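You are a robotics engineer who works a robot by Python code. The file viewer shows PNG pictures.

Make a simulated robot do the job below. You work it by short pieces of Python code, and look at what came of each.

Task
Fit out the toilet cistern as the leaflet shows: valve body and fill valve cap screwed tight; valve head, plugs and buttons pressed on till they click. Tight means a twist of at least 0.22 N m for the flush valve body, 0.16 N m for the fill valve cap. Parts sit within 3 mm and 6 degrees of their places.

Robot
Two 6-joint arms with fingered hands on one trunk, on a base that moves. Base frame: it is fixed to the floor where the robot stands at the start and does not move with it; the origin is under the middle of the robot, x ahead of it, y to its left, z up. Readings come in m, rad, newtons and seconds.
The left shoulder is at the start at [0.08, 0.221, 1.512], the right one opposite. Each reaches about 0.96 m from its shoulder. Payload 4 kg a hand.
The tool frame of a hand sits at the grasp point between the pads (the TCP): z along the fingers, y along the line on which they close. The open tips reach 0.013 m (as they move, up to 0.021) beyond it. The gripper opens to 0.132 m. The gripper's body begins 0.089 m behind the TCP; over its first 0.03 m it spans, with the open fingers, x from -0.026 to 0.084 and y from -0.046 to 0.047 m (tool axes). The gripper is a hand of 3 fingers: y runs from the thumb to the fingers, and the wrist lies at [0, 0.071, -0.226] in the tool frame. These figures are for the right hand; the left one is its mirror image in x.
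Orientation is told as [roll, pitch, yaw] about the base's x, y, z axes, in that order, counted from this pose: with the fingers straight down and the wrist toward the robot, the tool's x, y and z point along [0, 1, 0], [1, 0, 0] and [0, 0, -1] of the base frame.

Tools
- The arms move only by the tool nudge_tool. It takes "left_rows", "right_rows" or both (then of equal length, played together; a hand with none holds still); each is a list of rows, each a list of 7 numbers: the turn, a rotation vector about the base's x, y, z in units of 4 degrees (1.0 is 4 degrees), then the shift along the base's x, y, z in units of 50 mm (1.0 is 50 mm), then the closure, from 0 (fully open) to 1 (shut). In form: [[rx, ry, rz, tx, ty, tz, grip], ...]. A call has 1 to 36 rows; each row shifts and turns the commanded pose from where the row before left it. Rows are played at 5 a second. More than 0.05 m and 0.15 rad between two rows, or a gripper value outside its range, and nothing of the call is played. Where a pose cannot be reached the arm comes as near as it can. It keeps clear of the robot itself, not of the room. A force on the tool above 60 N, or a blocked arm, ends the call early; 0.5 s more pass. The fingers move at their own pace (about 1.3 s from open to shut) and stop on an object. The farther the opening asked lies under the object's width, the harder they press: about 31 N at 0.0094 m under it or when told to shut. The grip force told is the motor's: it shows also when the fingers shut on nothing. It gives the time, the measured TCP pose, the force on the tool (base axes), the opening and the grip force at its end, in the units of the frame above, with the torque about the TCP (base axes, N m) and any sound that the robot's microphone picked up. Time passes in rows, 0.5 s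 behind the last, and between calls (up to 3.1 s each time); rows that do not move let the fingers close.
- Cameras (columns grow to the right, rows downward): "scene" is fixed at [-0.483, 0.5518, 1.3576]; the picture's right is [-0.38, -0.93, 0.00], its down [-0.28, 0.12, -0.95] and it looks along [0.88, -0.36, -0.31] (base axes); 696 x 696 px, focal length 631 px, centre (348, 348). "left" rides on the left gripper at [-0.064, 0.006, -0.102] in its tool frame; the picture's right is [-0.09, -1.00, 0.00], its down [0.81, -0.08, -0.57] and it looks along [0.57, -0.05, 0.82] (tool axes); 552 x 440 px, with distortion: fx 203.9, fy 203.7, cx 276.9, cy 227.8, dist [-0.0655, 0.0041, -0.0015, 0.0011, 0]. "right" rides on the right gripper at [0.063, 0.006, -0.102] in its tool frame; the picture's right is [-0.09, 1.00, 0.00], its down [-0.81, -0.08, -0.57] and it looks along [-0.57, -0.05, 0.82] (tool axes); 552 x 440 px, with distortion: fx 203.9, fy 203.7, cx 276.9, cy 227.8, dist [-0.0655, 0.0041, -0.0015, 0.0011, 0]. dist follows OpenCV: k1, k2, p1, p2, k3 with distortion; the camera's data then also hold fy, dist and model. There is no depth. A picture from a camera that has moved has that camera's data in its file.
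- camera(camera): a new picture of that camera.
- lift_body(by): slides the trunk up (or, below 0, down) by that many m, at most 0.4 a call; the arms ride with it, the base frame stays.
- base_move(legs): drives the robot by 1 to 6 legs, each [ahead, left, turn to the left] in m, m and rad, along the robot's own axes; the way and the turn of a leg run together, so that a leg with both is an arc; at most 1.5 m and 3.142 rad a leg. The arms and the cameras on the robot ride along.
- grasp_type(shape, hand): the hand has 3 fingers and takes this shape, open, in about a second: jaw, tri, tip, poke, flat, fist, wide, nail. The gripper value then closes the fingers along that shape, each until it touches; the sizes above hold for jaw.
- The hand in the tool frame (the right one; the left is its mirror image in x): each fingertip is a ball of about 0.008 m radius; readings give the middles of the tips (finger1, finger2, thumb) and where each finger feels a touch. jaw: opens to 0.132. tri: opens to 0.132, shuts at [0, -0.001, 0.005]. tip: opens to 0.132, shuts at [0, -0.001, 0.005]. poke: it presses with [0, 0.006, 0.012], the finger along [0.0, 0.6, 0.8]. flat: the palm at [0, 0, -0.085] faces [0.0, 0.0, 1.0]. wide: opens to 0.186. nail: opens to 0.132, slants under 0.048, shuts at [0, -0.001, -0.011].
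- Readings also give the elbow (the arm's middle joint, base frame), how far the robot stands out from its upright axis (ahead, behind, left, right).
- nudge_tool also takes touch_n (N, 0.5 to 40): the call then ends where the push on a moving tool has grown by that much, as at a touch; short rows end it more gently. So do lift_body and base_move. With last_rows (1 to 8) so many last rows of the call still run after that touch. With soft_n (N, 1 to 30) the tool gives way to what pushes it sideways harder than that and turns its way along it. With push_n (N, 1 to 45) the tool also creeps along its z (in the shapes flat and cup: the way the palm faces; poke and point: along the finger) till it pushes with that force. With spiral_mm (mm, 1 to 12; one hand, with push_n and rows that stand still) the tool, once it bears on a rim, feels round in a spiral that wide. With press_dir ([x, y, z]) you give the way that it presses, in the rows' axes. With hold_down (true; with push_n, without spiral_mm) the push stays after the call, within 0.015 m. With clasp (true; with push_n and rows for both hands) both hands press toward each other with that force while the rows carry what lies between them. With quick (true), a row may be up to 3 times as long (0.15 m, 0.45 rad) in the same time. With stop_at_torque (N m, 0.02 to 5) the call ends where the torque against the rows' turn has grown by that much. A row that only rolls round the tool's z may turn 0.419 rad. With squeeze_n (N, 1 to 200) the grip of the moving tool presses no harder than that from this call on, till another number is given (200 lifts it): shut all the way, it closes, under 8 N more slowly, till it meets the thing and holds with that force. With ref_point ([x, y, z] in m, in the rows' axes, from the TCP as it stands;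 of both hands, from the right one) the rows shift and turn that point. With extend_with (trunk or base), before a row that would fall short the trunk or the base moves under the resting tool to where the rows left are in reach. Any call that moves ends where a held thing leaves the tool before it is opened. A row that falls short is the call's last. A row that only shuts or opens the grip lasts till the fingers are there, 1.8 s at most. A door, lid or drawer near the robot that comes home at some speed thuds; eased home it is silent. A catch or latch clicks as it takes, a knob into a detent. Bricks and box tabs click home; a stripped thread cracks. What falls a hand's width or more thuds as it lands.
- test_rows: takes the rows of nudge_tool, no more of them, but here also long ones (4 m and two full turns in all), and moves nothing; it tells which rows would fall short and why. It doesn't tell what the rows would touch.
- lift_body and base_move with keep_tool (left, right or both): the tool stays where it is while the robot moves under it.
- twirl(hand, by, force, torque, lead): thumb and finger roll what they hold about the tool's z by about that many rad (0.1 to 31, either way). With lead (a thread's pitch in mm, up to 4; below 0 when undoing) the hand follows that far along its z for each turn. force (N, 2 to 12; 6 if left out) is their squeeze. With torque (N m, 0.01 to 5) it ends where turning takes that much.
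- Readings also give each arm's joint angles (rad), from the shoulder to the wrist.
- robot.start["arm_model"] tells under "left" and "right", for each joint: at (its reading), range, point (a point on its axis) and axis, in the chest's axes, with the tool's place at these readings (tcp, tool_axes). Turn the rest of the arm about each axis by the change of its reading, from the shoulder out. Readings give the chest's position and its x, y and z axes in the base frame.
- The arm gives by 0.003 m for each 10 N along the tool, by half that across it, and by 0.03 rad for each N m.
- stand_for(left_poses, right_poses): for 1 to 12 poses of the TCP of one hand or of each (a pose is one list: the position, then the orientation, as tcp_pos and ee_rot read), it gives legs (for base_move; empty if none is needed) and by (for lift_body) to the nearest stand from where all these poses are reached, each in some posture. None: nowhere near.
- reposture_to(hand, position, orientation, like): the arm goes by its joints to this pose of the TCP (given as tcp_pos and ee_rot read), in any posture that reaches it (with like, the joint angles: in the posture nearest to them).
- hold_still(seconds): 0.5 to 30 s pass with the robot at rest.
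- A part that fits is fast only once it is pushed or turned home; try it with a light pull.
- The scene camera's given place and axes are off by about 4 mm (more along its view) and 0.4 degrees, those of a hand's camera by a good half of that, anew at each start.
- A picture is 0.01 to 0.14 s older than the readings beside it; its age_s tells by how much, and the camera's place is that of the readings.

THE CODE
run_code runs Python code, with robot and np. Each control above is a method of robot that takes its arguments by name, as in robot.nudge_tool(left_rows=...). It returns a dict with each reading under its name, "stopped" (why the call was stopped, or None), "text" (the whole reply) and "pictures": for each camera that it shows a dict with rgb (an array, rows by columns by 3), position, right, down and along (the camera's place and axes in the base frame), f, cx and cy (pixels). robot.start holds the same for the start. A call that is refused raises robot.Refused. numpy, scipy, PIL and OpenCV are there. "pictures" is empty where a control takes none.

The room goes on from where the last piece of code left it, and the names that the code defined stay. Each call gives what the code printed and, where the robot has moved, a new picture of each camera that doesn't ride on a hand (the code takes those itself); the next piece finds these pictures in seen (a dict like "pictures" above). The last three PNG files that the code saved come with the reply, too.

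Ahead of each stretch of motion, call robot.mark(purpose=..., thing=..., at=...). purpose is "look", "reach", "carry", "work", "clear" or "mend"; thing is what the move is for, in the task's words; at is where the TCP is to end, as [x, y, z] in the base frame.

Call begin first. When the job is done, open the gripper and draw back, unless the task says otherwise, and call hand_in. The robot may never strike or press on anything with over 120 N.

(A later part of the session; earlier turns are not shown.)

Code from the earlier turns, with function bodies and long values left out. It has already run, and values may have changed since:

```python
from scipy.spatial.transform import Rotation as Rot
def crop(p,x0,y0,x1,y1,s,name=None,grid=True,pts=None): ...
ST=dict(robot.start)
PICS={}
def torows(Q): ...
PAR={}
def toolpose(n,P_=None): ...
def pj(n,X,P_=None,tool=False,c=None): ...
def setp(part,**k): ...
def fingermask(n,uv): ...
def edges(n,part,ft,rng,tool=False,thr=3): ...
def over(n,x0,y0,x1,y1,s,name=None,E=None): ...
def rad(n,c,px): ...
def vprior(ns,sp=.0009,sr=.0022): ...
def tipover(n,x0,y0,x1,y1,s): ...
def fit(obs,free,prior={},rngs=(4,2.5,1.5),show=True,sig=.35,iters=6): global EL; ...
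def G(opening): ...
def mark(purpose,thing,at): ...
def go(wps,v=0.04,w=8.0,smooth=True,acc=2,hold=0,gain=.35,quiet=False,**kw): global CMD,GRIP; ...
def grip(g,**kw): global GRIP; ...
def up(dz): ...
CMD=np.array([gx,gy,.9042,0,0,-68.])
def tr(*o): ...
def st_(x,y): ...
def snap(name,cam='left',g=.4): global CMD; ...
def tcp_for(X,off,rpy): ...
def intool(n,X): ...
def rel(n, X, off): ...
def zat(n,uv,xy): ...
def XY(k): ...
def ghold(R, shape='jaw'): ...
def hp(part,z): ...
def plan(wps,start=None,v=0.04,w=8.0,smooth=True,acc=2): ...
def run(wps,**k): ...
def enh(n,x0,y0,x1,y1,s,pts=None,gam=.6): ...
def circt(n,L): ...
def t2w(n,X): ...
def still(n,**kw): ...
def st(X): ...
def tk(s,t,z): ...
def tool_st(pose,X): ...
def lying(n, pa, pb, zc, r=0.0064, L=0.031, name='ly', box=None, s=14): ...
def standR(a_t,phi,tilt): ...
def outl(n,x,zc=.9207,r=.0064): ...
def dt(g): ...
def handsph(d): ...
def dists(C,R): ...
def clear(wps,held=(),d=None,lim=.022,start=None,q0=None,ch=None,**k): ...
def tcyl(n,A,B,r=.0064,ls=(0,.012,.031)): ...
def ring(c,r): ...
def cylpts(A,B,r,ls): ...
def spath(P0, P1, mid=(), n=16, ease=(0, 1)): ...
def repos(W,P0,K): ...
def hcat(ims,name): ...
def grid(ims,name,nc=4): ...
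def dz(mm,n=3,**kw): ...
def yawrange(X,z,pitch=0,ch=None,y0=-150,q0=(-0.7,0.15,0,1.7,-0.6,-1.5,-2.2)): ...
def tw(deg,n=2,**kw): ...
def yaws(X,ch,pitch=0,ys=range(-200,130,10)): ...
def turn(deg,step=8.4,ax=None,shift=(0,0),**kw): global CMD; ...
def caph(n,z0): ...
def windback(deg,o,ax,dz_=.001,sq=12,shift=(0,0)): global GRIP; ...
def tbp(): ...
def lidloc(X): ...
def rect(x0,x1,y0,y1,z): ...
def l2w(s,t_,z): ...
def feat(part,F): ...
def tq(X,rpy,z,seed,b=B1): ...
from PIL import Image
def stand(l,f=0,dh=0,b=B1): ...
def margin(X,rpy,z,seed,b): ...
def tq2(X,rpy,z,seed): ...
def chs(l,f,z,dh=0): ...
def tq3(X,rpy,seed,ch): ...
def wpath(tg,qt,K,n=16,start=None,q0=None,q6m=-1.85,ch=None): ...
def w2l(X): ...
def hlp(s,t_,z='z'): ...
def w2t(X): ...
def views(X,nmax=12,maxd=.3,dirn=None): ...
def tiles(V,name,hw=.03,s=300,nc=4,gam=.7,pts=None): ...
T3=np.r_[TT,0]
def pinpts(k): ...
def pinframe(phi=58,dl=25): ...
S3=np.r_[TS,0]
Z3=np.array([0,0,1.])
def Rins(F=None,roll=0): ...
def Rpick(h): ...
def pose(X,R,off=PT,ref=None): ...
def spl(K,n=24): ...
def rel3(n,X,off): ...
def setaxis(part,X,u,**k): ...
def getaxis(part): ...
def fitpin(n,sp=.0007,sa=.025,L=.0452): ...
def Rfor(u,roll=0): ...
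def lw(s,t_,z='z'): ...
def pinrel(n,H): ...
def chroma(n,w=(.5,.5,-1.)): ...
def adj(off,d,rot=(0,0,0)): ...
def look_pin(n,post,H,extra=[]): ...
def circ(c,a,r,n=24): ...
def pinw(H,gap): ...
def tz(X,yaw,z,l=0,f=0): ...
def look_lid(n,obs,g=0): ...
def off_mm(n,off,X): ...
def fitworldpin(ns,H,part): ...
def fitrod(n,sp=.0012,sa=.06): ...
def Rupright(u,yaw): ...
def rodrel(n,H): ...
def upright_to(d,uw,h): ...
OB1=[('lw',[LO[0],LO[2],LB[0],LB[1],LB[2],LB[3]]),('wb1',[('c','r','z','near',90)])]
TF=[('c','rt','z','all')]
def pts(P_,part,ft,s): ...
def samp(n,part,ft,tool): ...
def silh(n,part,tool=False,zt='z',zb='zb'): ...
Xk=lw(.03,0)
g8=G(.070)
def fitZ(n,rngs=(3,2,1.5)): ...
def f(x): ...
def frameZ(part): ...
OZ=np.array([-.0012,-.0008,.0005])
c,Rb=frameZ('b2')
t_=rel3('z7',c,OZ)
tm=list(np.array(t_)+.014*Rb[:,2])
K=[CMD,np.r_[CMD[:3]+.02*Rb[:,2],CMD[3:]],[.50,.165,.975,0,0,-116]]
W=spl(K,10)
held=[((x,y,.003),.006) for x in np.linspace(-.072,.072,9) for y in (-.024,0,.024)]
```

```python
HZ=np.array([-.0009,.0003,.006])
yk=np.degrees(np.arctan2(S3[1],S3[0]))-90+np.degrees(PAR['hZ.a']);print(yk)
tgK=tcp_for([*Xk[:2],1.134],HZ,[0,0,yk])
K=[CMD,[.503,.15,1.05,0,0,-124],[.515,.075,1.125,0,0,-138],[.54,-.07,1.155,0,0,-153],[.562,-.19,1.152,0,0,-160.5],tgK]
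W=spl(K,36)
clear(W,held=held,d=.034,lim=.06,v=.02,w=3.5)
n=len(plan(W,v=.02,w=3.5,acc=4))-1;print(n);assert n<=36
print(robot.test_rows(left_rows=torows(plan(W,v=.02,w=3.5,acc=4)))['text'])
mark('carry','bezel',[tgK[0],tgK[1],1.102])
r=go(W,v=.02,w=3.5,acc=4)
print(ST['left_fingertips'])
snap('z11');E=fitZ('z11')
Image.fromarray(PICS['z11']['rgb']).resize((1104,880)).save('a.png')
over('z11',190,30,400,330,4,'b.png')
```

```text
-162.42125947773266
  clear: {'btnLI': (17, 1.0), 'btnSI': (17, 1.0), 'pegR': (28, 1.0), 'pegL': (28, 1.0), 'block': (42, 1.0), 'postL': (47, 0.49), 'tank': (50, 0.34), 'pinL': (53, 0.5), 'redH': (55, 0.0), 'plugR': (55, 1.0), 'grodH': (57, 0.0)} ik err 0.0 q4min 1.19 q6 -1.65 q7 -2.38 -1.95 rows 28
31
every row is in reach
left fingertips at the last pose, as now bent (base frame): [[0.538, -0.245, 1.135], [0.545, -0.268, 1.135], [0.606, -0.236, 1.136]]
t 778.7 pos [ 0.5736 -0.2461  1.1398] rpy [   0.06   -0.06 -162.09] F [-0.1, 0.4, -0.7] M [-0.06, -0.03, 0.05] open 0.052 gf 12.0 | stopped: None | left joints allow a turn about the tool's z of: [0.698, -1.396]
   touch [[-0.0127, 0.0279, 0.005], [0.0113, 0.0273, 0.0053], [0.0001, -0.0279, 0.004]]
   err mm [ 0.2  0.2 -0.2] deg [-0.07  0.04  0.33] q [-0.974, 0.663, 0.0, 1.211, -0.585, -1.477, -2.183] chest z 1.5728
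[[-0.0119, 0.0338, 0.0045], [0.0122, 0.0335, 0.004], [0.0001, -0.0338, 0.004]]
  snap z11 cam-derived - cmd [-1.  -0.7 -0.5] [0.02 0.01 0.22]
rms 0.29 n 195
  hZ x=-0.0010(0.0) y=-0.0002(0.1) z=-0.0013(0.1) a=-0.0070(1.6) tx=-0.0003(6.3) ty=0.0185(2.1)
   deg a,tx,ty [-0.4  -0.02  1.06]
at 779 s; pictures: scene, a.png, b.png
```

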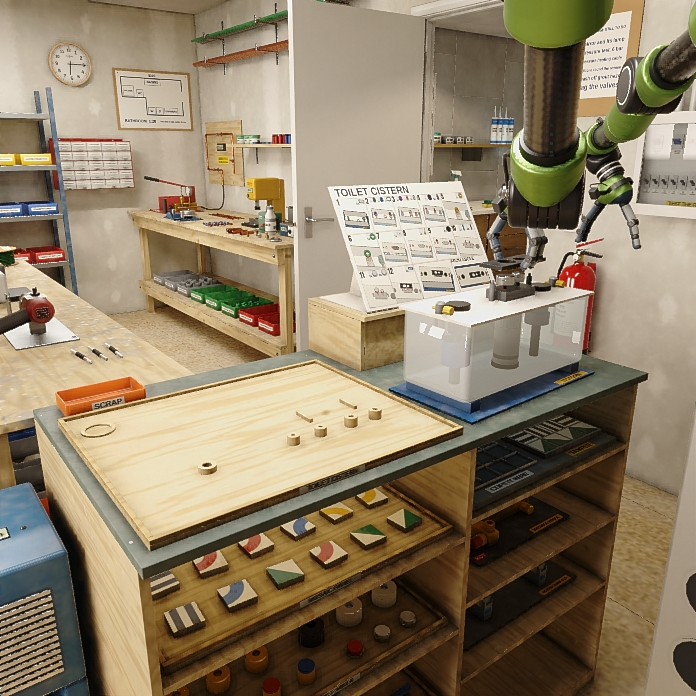

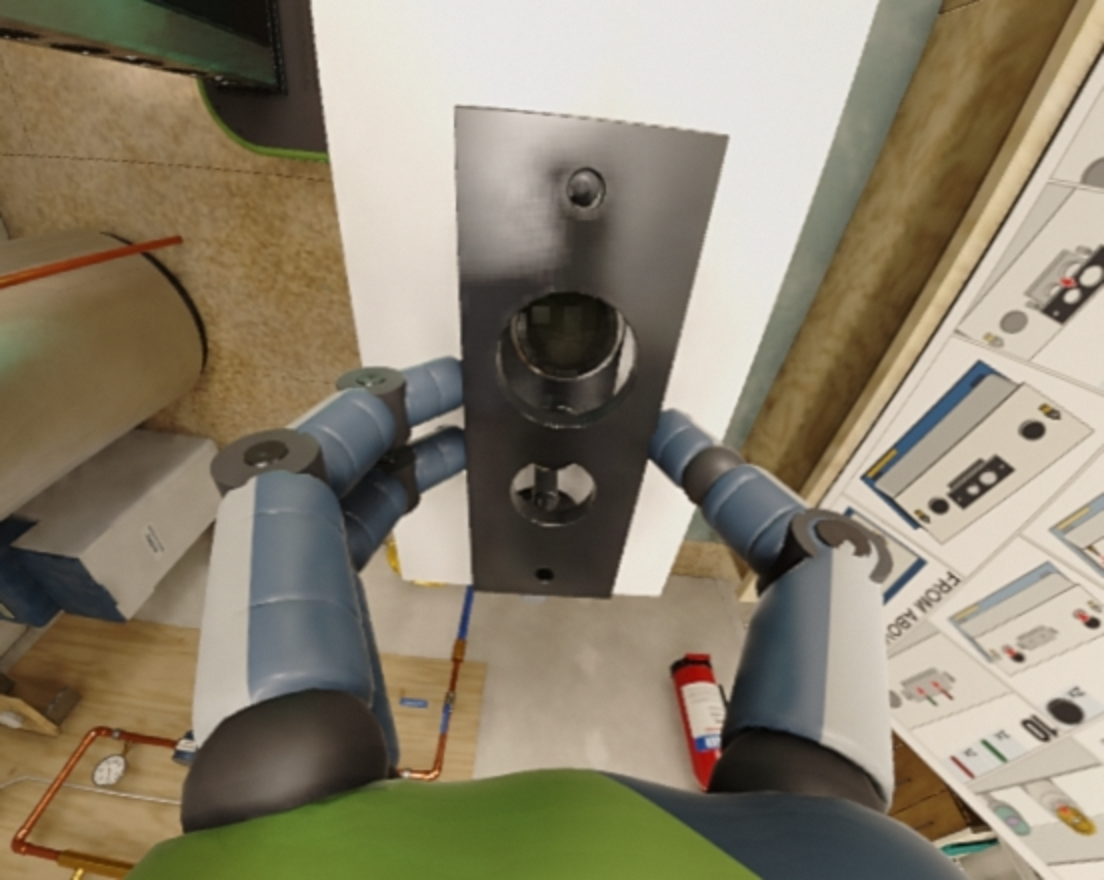

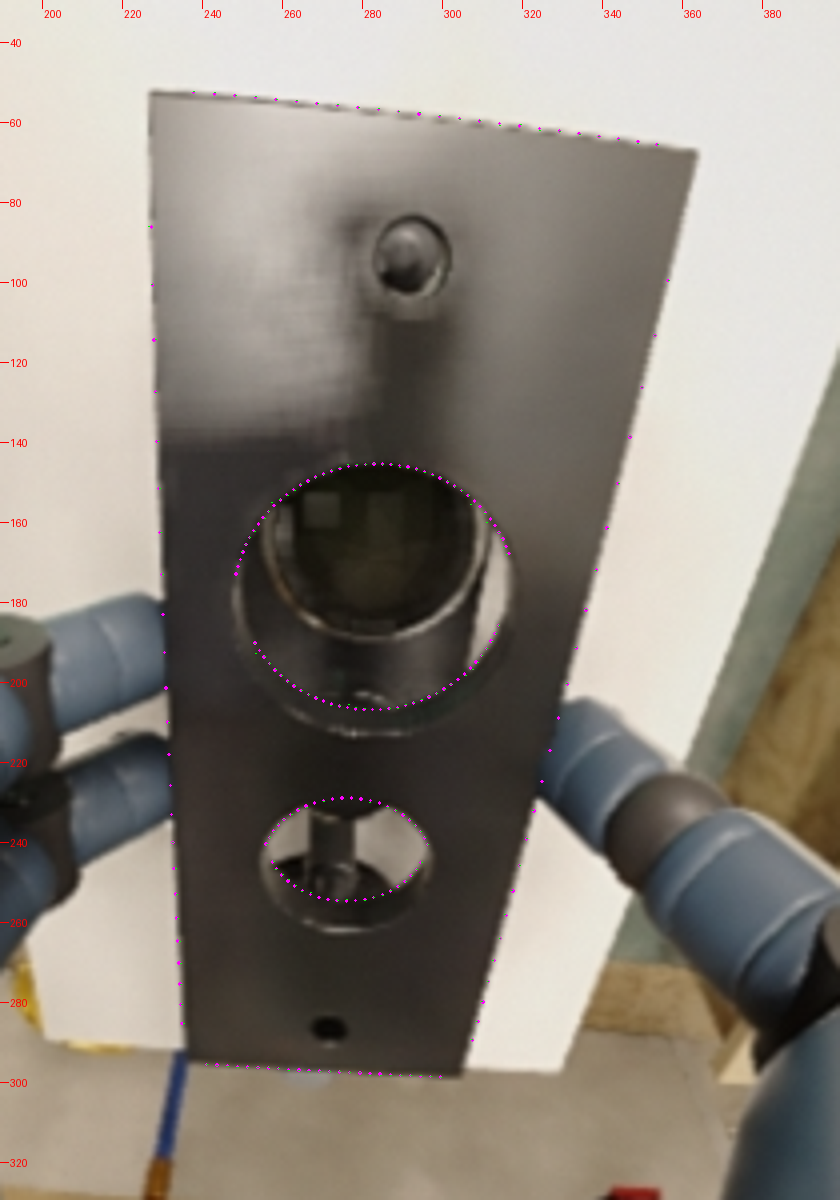

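```python
LE=[('s',(-.075,'-hw','z'),(.07,'-hw','z')),('s',(-.075,'hw','z'),(.16,'hw','z')),('s',('hl',-.083,'z'),('hl',-.05,'z')),('s',('hl',.058,'z'),('hl',.085,'z')),('s',(-.02,'-hw','z'),(.05,'-hw','z')),('s',(-.06,'hw','z'),(.05,'hw','z'))]
# buttons as they stand, from the pictures before
setp('BL',x=PAR['rT.x'],y=PAR['rT.y'],z=1.1135,rt=.0159,r=.018,zc=1.1115);setp('BS',x=PAR['gT.x'],y=PAR['gT.y'],z=1.1135,rt=.011,r=.013,zc=1.1115)
E,res=fit([('u13','lw',OB1[0][1])],[],vprior(['u13'],.0012,.002),rngs=(2.5,1.5))
E,res=fit([('u6','lw',OB1[0][1])],[],vprior(['u6'],.0012,.002),rngs=(2.5,1.5))
BT=[('c','r','zc','far',110)]
E,res=fit([(n,'BL',BT) for n in ['u10','u11','u13','u14']]+[('u6','BL',TF)],['BL.x','BL.y','BL.z','BL.zc'],{},rngs=(2,1.5,1.2));E1=list(E)
E,res=fit([('u13','BS',TF),('u14','BS',TF)],['BS.x','BS.y','BS.z'],{},rngs=(2,1.5,1.2));E1+=list(E)
for k,h in (('BL','wb2'),('BS','wb1')): print(k,((hp(k,'z')-hp(h,'z'))@np.array([S3,T3,Z3]).T*1e3).round(1))
hcat([over('u13',235,90,335,250,5,E=E1),over('u14',250,85,310,190,7,E=E1)],'b.png')
E,res=fit([('z11','lw',LE)],[],vprior(['z11'],.0012,.002),rngs=(2.5,1.5))
P_=np.vstack([ring(lw(-.0315,0,1.103),.003)[::2],ring(lw(.0915,0,1.103),.003)[::2],ring(hp('BL','zc'),.018),ring(hp('BS','zc'),.013)])
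hcat([over('z11',150,0,450,320,3),enh('z11',240,70,330,270,5,pts=pj('z11',P_),gam=.5)],'a.png')
def bzoff(n):
    t,R=toolpose(n);c_,Rz=frameZ('hZ');out=[]
    for nm,s_,X in (('pegL',-.0615,lw(-.0315,0,1.103)),('btnL',-.022,hp('BL','z')),('btnS',.022,hp('BS','z')),('pegR',.0615,lw(.0915,0,1.103))):
        p=t+R@(c_+Rz@[s_,0,.007]);d=(p-X)@np.array([S3,T3,Z3]).T*1e3;print('  ',nm,'hole - part (right, ahead, up)',d.round(1));out.append(d)
    return t+R@(c_+Rz@[0,0,.007]),R@Rz
Xc_,Rw=bzoff('z11')
```

```text
rms 0.29 n 92
  v.u13 0=0.0007(0.1) 1=-0.0003(0.1) 2=-0.0009(0.2) 3=-0.0007(1.7) 4=0.0005(1.5) 5=0.0013(1.4)
rms 0.37 n 120
  v.u6 0=0.0006(0.1) 1=0.0003(0.1) 2=0.0009(0.2) 3=-0.0023(1.6) 4=0.0005(1.5) 5=0.0017(1.4)
rms 0.44 n 201
  BL x=0.5666(0.1) y=-0.2265(0.1) z=1.1112(0.3) zc=1.1061(0.4)
rms 0.43 n 69
  BS x=0.5790(0.2) y=-0.2651(0.4) z=1.1162(0.6)
BL [ 2.  -0.1 26.3]
BS [-1.5 -0.2 31.3]
rms 0.24 n 137
  v.z11 0=0.0001(0.3) 1=0.0002(0.6) 2=-0.0006(0.1) 3=-0.0000(1.6) 4=0.0008(1.6) 5=0.0018(1.4)
   pegL hole - part (right, ahead, up) [ 0.  -0.6 29.3]
   btnL hole - part (right, ahead, up) [-1.9 -0.2 21.8]
   btnS hole - part (right, ahead, up) [ 1.5  0.2 17.6]
   pegR hole - part (right, ahead, up) [ 0.   0.3 31.5]
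at 779 s; pictures: b.png, a.png
```

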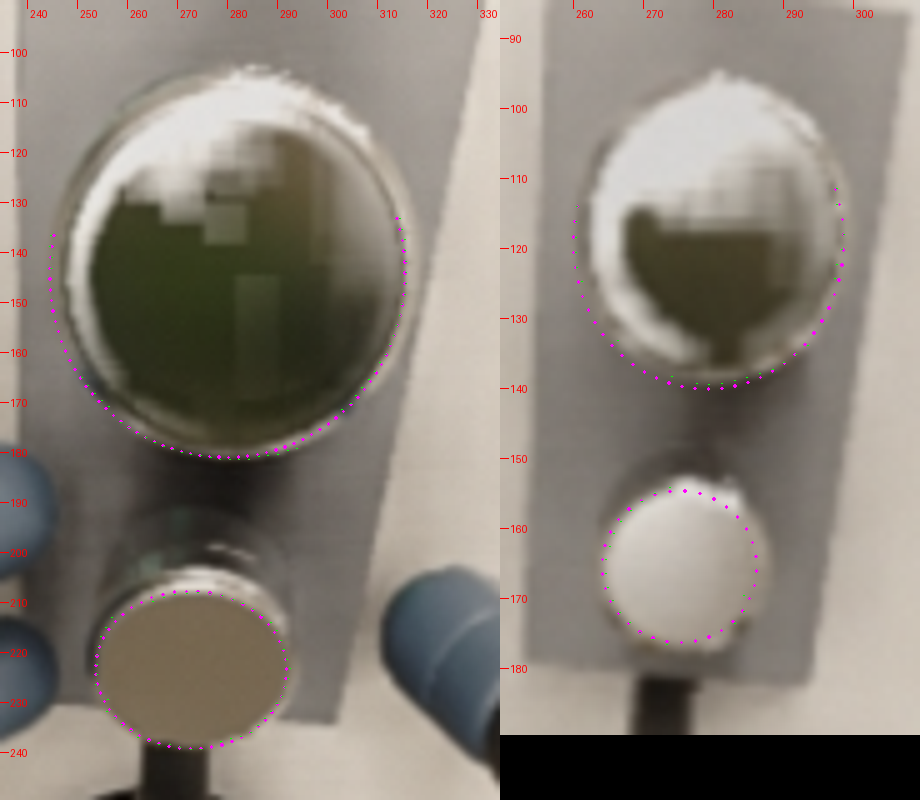

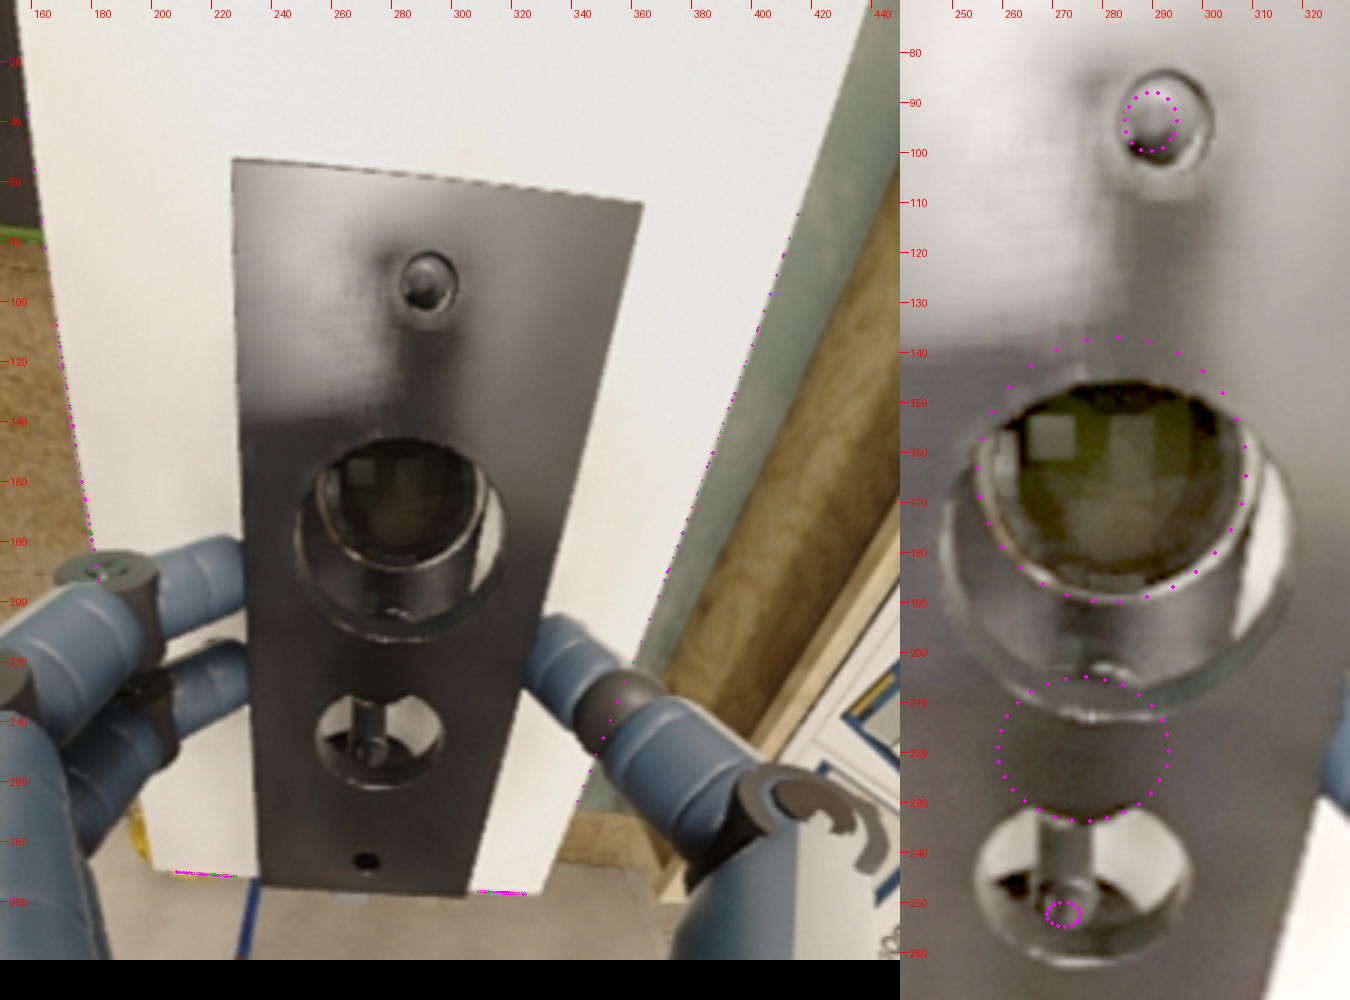

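```python
setp('BL',z=1.1135,zc=1.1115,r=.0176);setp('BS',z=1.1135)
E,res=fit([(n,'BL',BT) for n in ['u10','u11','u13','u14']]+[('u6','BL',TF)],['BL.x','BL.y','BL.r'],{},rngs=(2,1.5,1.2))
E,res=fit([('u13','BS',TF)],['BS.x','BS.y'],{},rngs=(2,1.5,1.2))
for k,h in (('BL','wb2'),('BS','wb1')): print(k,((hp(k,'z')-hp(h,'z'))@np.array([S3,T3,Z3]).T*1e3).round(1))
Rgoal=np.c_[S3,-T3,-Z3]
rot=np.degrees(Rot.from_matrix(Rgoal@Rw.T).as_rotvec());print('rot',rot.round(2))
t,R=toolpose('z11');offz=R.T@(Xc_-t)
p1=adj(offz,np.r_[Xk[:2],1.1175]-Xc_,rot);print(np.round(p1,4))
go([p1],v=.008,w=2,gain=0)
snap('z12',g=0);E=fitZ('z12',rngs=(2,1.5,1.2));E1=list(E)
E,res=fit([('z12','lw',LE)],[],vprior(['z12'],.0012,.002),rngs=(2.5,1.5))
P_=np.vstack([ring(lw(-.0315,0,1.103),.003)[::2],ring(lw(.0915,0,1.103),.003)[::2],ring(hp('BL','zc'),.0176),ring(hp('BS','zc'),.0128)])
hcat([over('z12',150,0,450,330,3,E=E1+E),enh('z12',240,70,330,270,5,pts=pj('z12',P_),gam=.5)],'a.png')
Xc_,Rw=bzoff('z12')
```

```text
rms 0.42 n 191
  BL x=0.5661(0.1) y=-0.2255(0.1) r=0.0172(0.1)
rms 0.36 n 25
  BS x=0.5790(0.1) y=-0.2657(0.2)
BL [ 0.9 -0.3 28.6]
BS [-0.9 -0.3 28.6]
rot [ 1.04  0.24 -0.44]
[   0.5731   -0.2466    1.1239   -1.0672    0.0848 -162.8589]
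t 780.3 pos [ 0.5749 -0.2467  1.1237] rpy [  -0.92   -0.11 -162.61] F [0.2, -1.1, 0.0] M [-0.03, -0.02, 0.0] open 0.052 gf 12.2 | stopped: None | left joints allow a turn about the tool's z of: [0.698, -1.222]
   touch [[-0.0121, 0.0281, 0.0047], [0.0108, 0.0278, 0.0042], [0.0, -0.0282, 0.004]]
   err mm [ 1.8 -0.1 -0.2] deg [-0.2   0.15  0.25] q [-0.976, 0.663, 0.0, 1.162, -0.59, -1.443, -2.171] chest z 1.5728
  snap z12 cam-derived - cmd [-0.7 -0.8  0.2] [-0.21  0.1   0.24]
rms 0.36 n 183
  hZ x=-0.0011(0.0) y=-0.0003(0.1) z=-0.0013(0.1) a=-0.0067(1.6) tx=-0.0094(7.5) ty=0.0200(2.2)
   deg a,tx,ty [-0.39 -0.54  1.15]
rms 0.14 n 133
  v.z12 0=0.0005(0.2) 1=0.0002(0.6) 2=-0.0007(0.1) 3=-0.0001(1.6) 4=0.0003(1.6) 5=0.0019(1.4)
   pegL hole - part (right, ahead, up) [ 0.4  0.2 14.4]
   btnL hole - part (right, ahead, up) [-0.5  0.4  4. ]
   btnS hole - part (right, ahead, up) [1.3 0.4 4.2]
   pegR hole - part (right, ahead, up) [ 0.4  0.1 14.9]
at 780 s; pictures: scene, a.png
```

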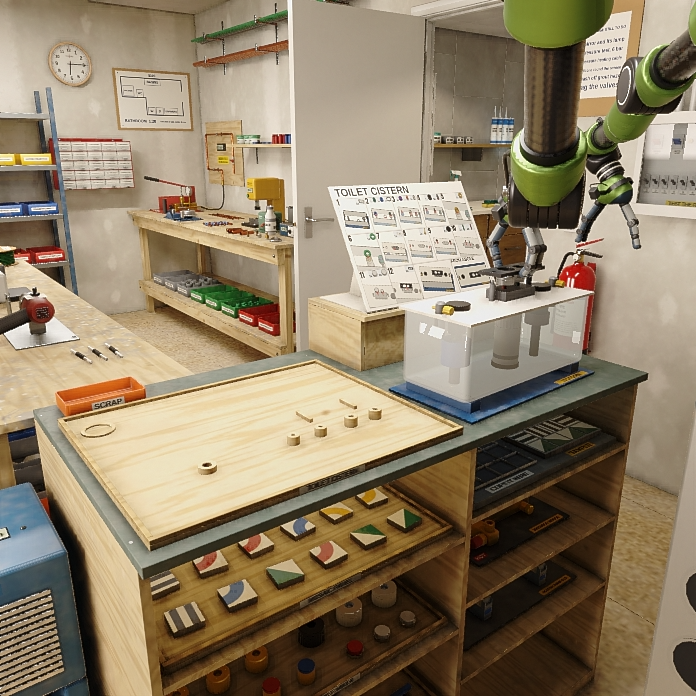

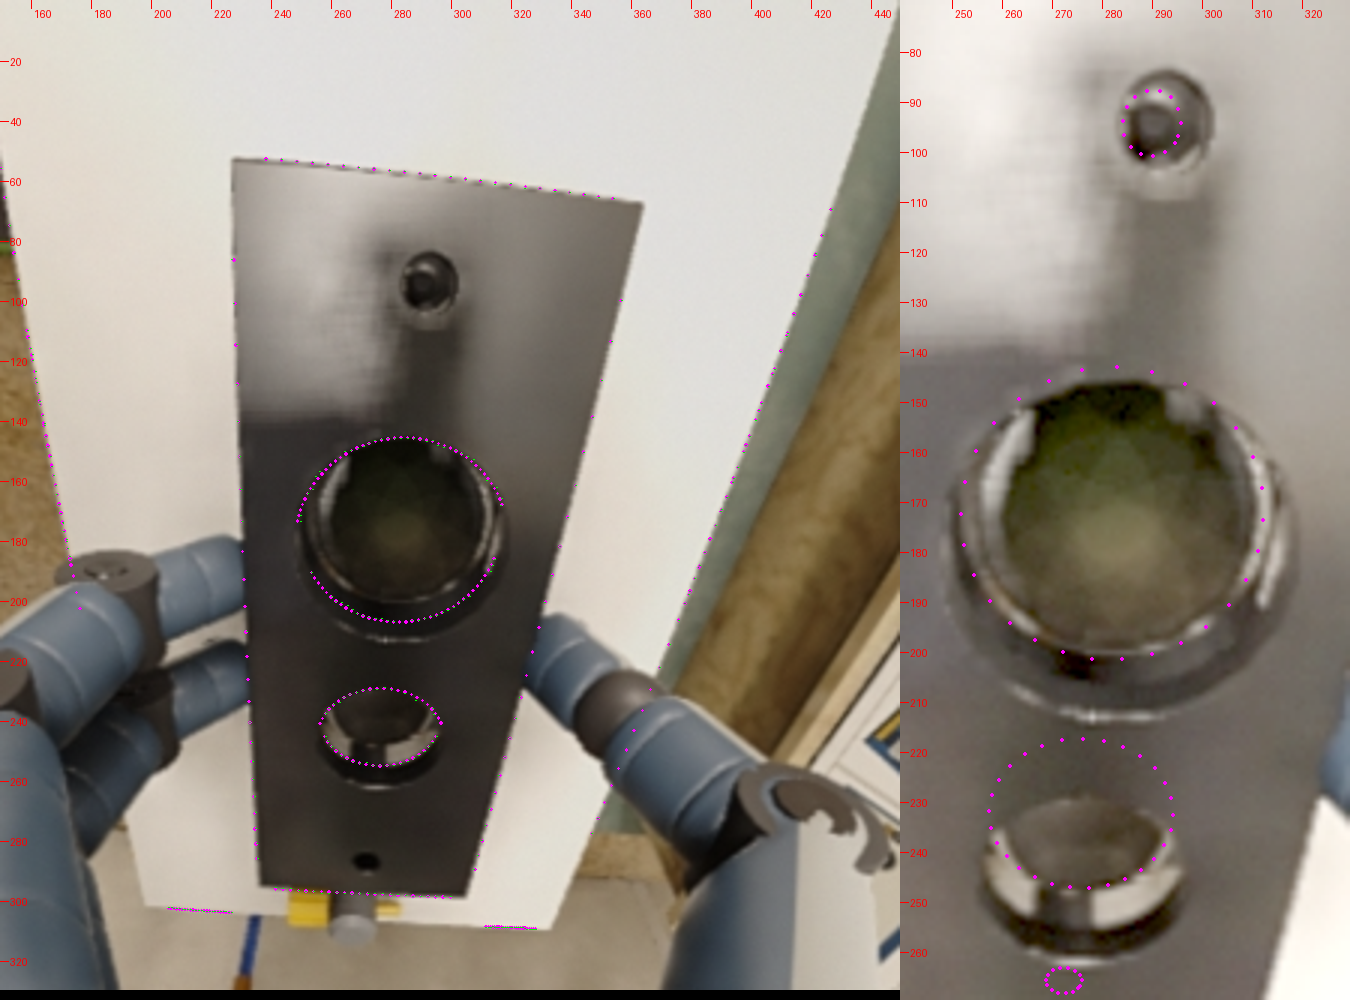

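```python
d=np.r_[Xk[:2],1.1155]-Xc_
t_=list(CMD[:3]+d);t2=[t_[0],t_[1],t_[2]-.0225]
mark('carry','bezel',t2)
r=go([t_,t2],v=.0013,acc=0,gain=0,touch_n=2)
print(ST['left_fingertips'])
snap('z13',g=0);E=fitZ('z13',rngs=(2.5,1.5,1.2));E1=list(E)
E,res=fit([('z13','lw',LE)],[],vprior(['z13'],.0012,.002),rngs=(2.5,1.5))
hcat([over('z13',150,0,450,340,3,E=E1+E),enh('z13',240,70,330,300,4,gam=.5)],'a.png')
Xc_,Rw=bzoff('z13')
snap('z13s','scene');crop(PICS['z13s'],470,255,570,315,12).save('b.png')
```

```text
t 784.1 pos [ 0.573  -0.2454  1.1065] rpy [  -0.92   -0.11 -162.61] F [0.0, 0.0, 1.2] M [0.01, -0.02, 0.02] open 0.052 gf 12.0 | stopped: stopped in row 17 (left hand): the force on the tool changed by as much as was asked; the commanded pose now lies on the row's line, as far along as the tool got | left joints allow a turn about the tool's z of: [0.698, -1.047] stopped in row 17 (left hand): the force on the tool changed by as much as was asked; the commanded pose now lies on the row's line, as far along as the tool got
   touch [[-0.012, 0.0279, 0.0051], [0.0115, 0.0276, 0.0051], [0.0, -0.0284, 0.0042]]
[[-0.0119, 0.0338, 0.0045], [0.0122, 0.0335, 0.004], [0.0001, -0.0338, 0.004]]
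  snap z13 cam-derived - cmd [-0.3 -0.6  0.5] [-0.18  0.17  0.18]
rms 0.39 n 147
  hZ x=-0.0011(0.0) y=-0.0001(0.1) z=-0.0017(0.1) a=-0.0058(1.7) tx=-0.0053(7.9) ty=0.0185(2.5)
   deg a,tx,ty [-0.33 -0.31  1.06]
rms 0.17 n 135
  v.z13 0=0.0001(0.2) 1=0.0004(0.6) 2=-0.0009(0.1) 3=-0.0001(1.5) 4=0.0003(1.5) 5=0.0022(1.3)
   pegL hole - part (right, ahead, up) [-0.4 -0.  -2.5]
   btnL hole - part (right, ahead, up) [ -1.3   0.2 -12.9]
   btnS hole - part (right, ahead, up) [  0.6   0.1 -12.8]
   pegR hole - part (right, ahead, up) [-0.4 -0.3 -2.2]
at 784 s; pictures: scene, a.png, b.png
```

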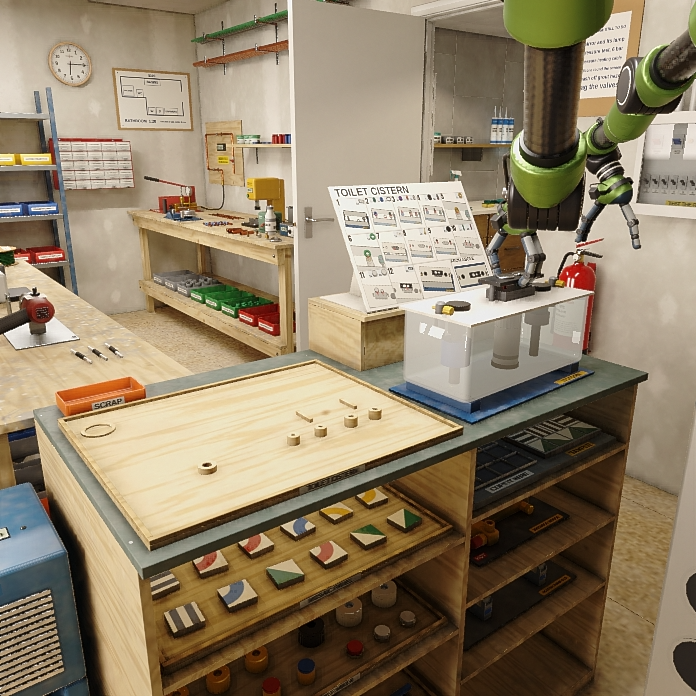

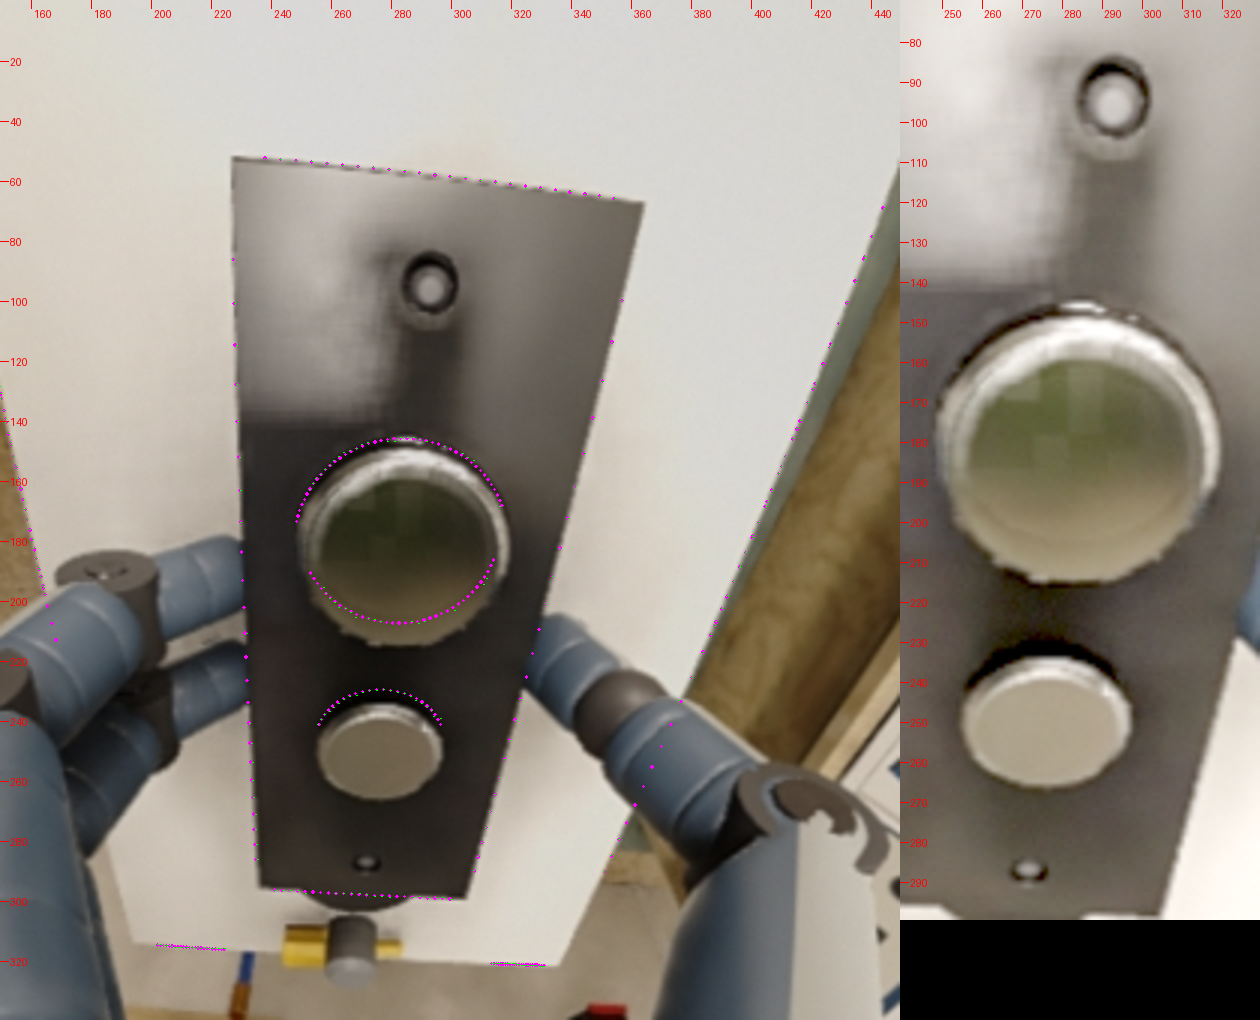

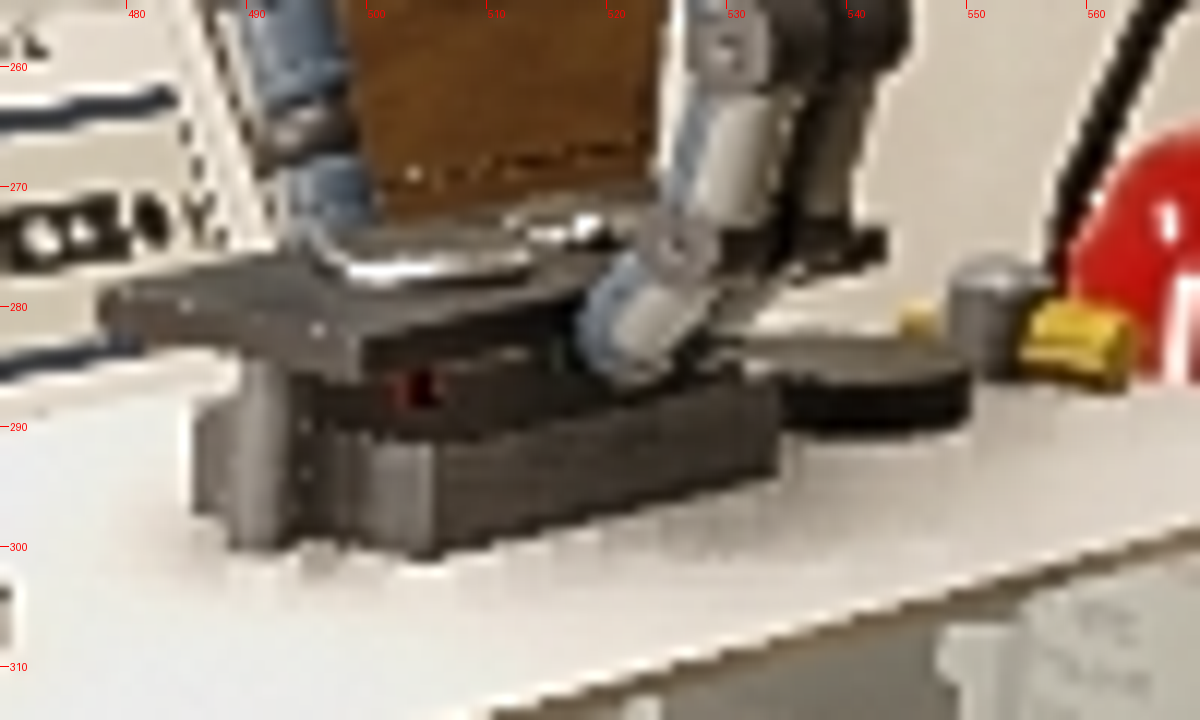

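```python
ims=[]
for n in ['u5','u13','r20','u14s']:
    X=lw(.0915,0,1.1);c=pj(n,X).astype(int);h=22 if n!='u14s' else 14
    P_=np.vstack([ring(lw(.0915,0,1.1003),.006)[::3],ring(lw(.0915,0,1.1065),.003)[::5]])
    ims.append(enh(n,c[0]-h,c[1]-h,c[0]+h,c[1]+h,360//(2*h),pts=pj(n,P_),gam=.7))
for n in ['u5','u13','r20','u14s']:
    X=lw(.0915,0,1.1);c=pj(n,X).astype(int);h=22 if n!='u14s' else 14
    ims.append(enh(n,c[0]-h,c[1]-h,c[0]+h,c[1]+h,360//(2*h),gam=.7))
grid(ims,'a.png',4)
hcat([crop(PICS[n],475,268,505,305,22) for n in ['u14s','z13s']],'b.png')
```

```text
at 784 s; pictures: a.png, b.png
```

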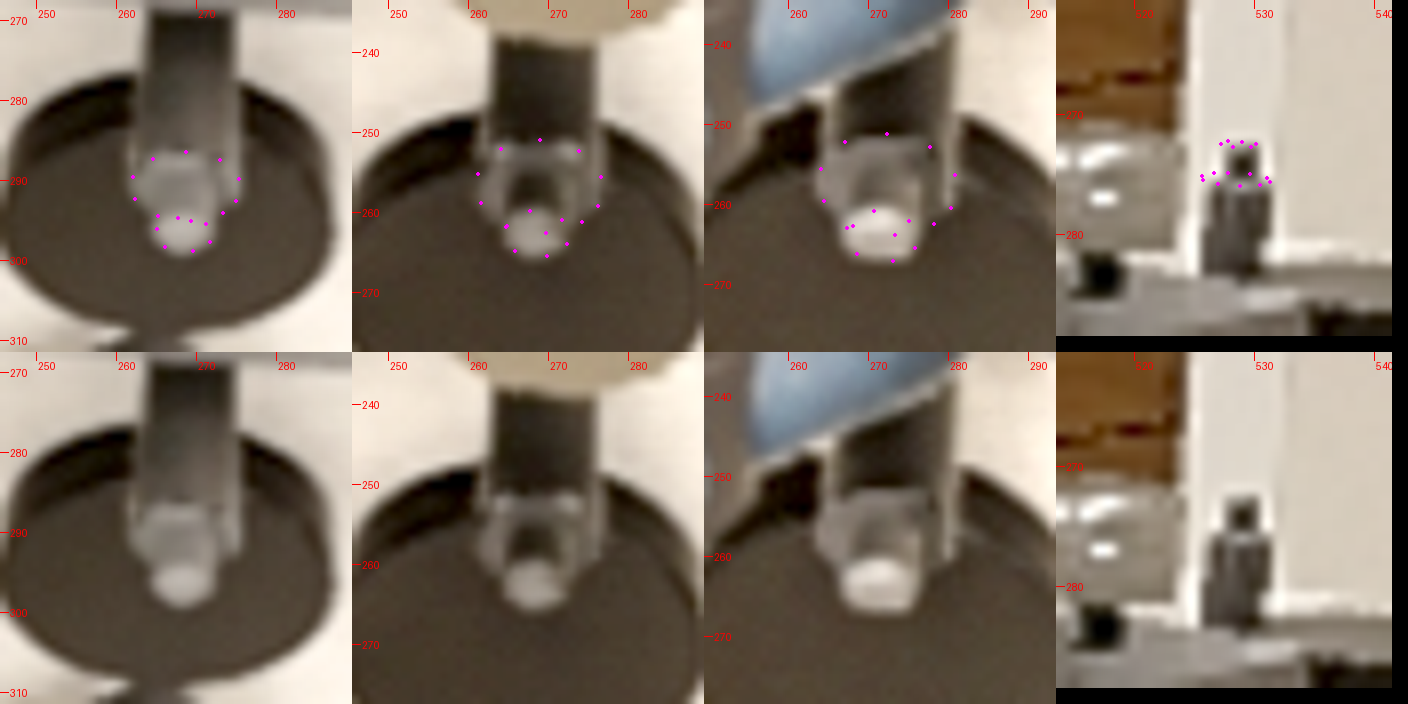

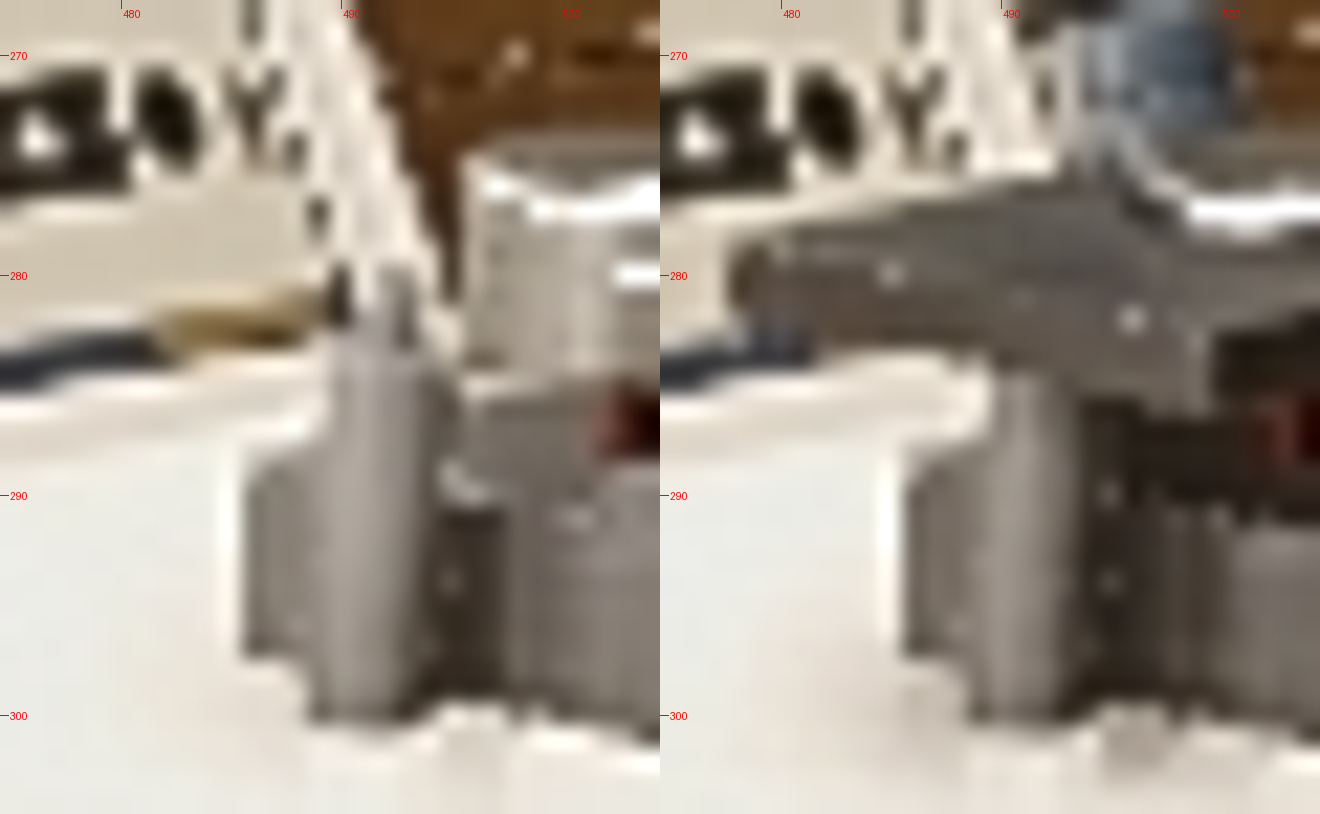

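```python
pe=[.535,-.135,1.26,0,0,-162]
mark('clear','bezel',pe)
grip(g8)
snap('z14',g=0)
W=spl([np.r_[CMD,g8],np.r_[CMD[:2],1.14,CMD[3:],g8],[.56,-.21,1.215,0,0,-162,.2],pe+[0]],16)
clear(W,lim=.03)
run(W,v=.025)
snap('z15');snap('z15s','scene')
Image.fromarray(PICS['z15']['rgb']).resize((1380,1100),Image.LANCZOS).save('a.png')
enh('z14',190,30,400,340,3).save('c.png')
crop(PICS['z15s'],390,255,610,425,6).save('b.png')
```

```text
t 785.3 pos [ 0.5727 -0.2456  1.1064] rpy [  -0.92   -0.11 -162.61] F [0.5, -0.1, 0.0] M [-0.02, 0.01, 0.01] open 0.0691 gf 0.1 | stopped: None | left joints allow a turn about the tool's z of: [0.698, -1.047]
   tips [[-0.0121, 0.0428, 0.0046], [0.0118, 0.043, 0.0051], [0.0002, -0.0436, 0.0035]]
  snap z14 cam-derived - cmd [-0.6 -0.7  0.4] [-0.19  0.16  0.18]
  clear: {'block': (16, 0.0), 'btnLI': (18, 0.0), 'btnSI': (23, 0.0), 'tank': (28, 0.0)} ik err 0.0 q4min 1.12 q6 -1.82 q7 -2.52 -2.15 rows 8
t 788.1 pos [ 0.5349 -0.1344  1.2605] rpy [  -0.06    0.11 -162.15] F [-0.4, -0.5, -0.1] M [-0.04, 0.02, 0.04] open 0.1315 gf 0.1 | stopped: None | left joints allow a turn about the tool's z of: [0.524, -0.349]
   err mm [-0.1  0.6  0.5] deg [ 0.09 -0.09 -0.15] q [-0.853, 0.553, 0.0, 1.792, -0.548, -1.82, -2.524] chest z 1.5734
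  snap z15 cam-derived - cmd [ 0.4  1.3 -0.1] [-0.01 -0.02 -0.16]
at 788 s; pictures: scene, a.png, c.png, b.png
```

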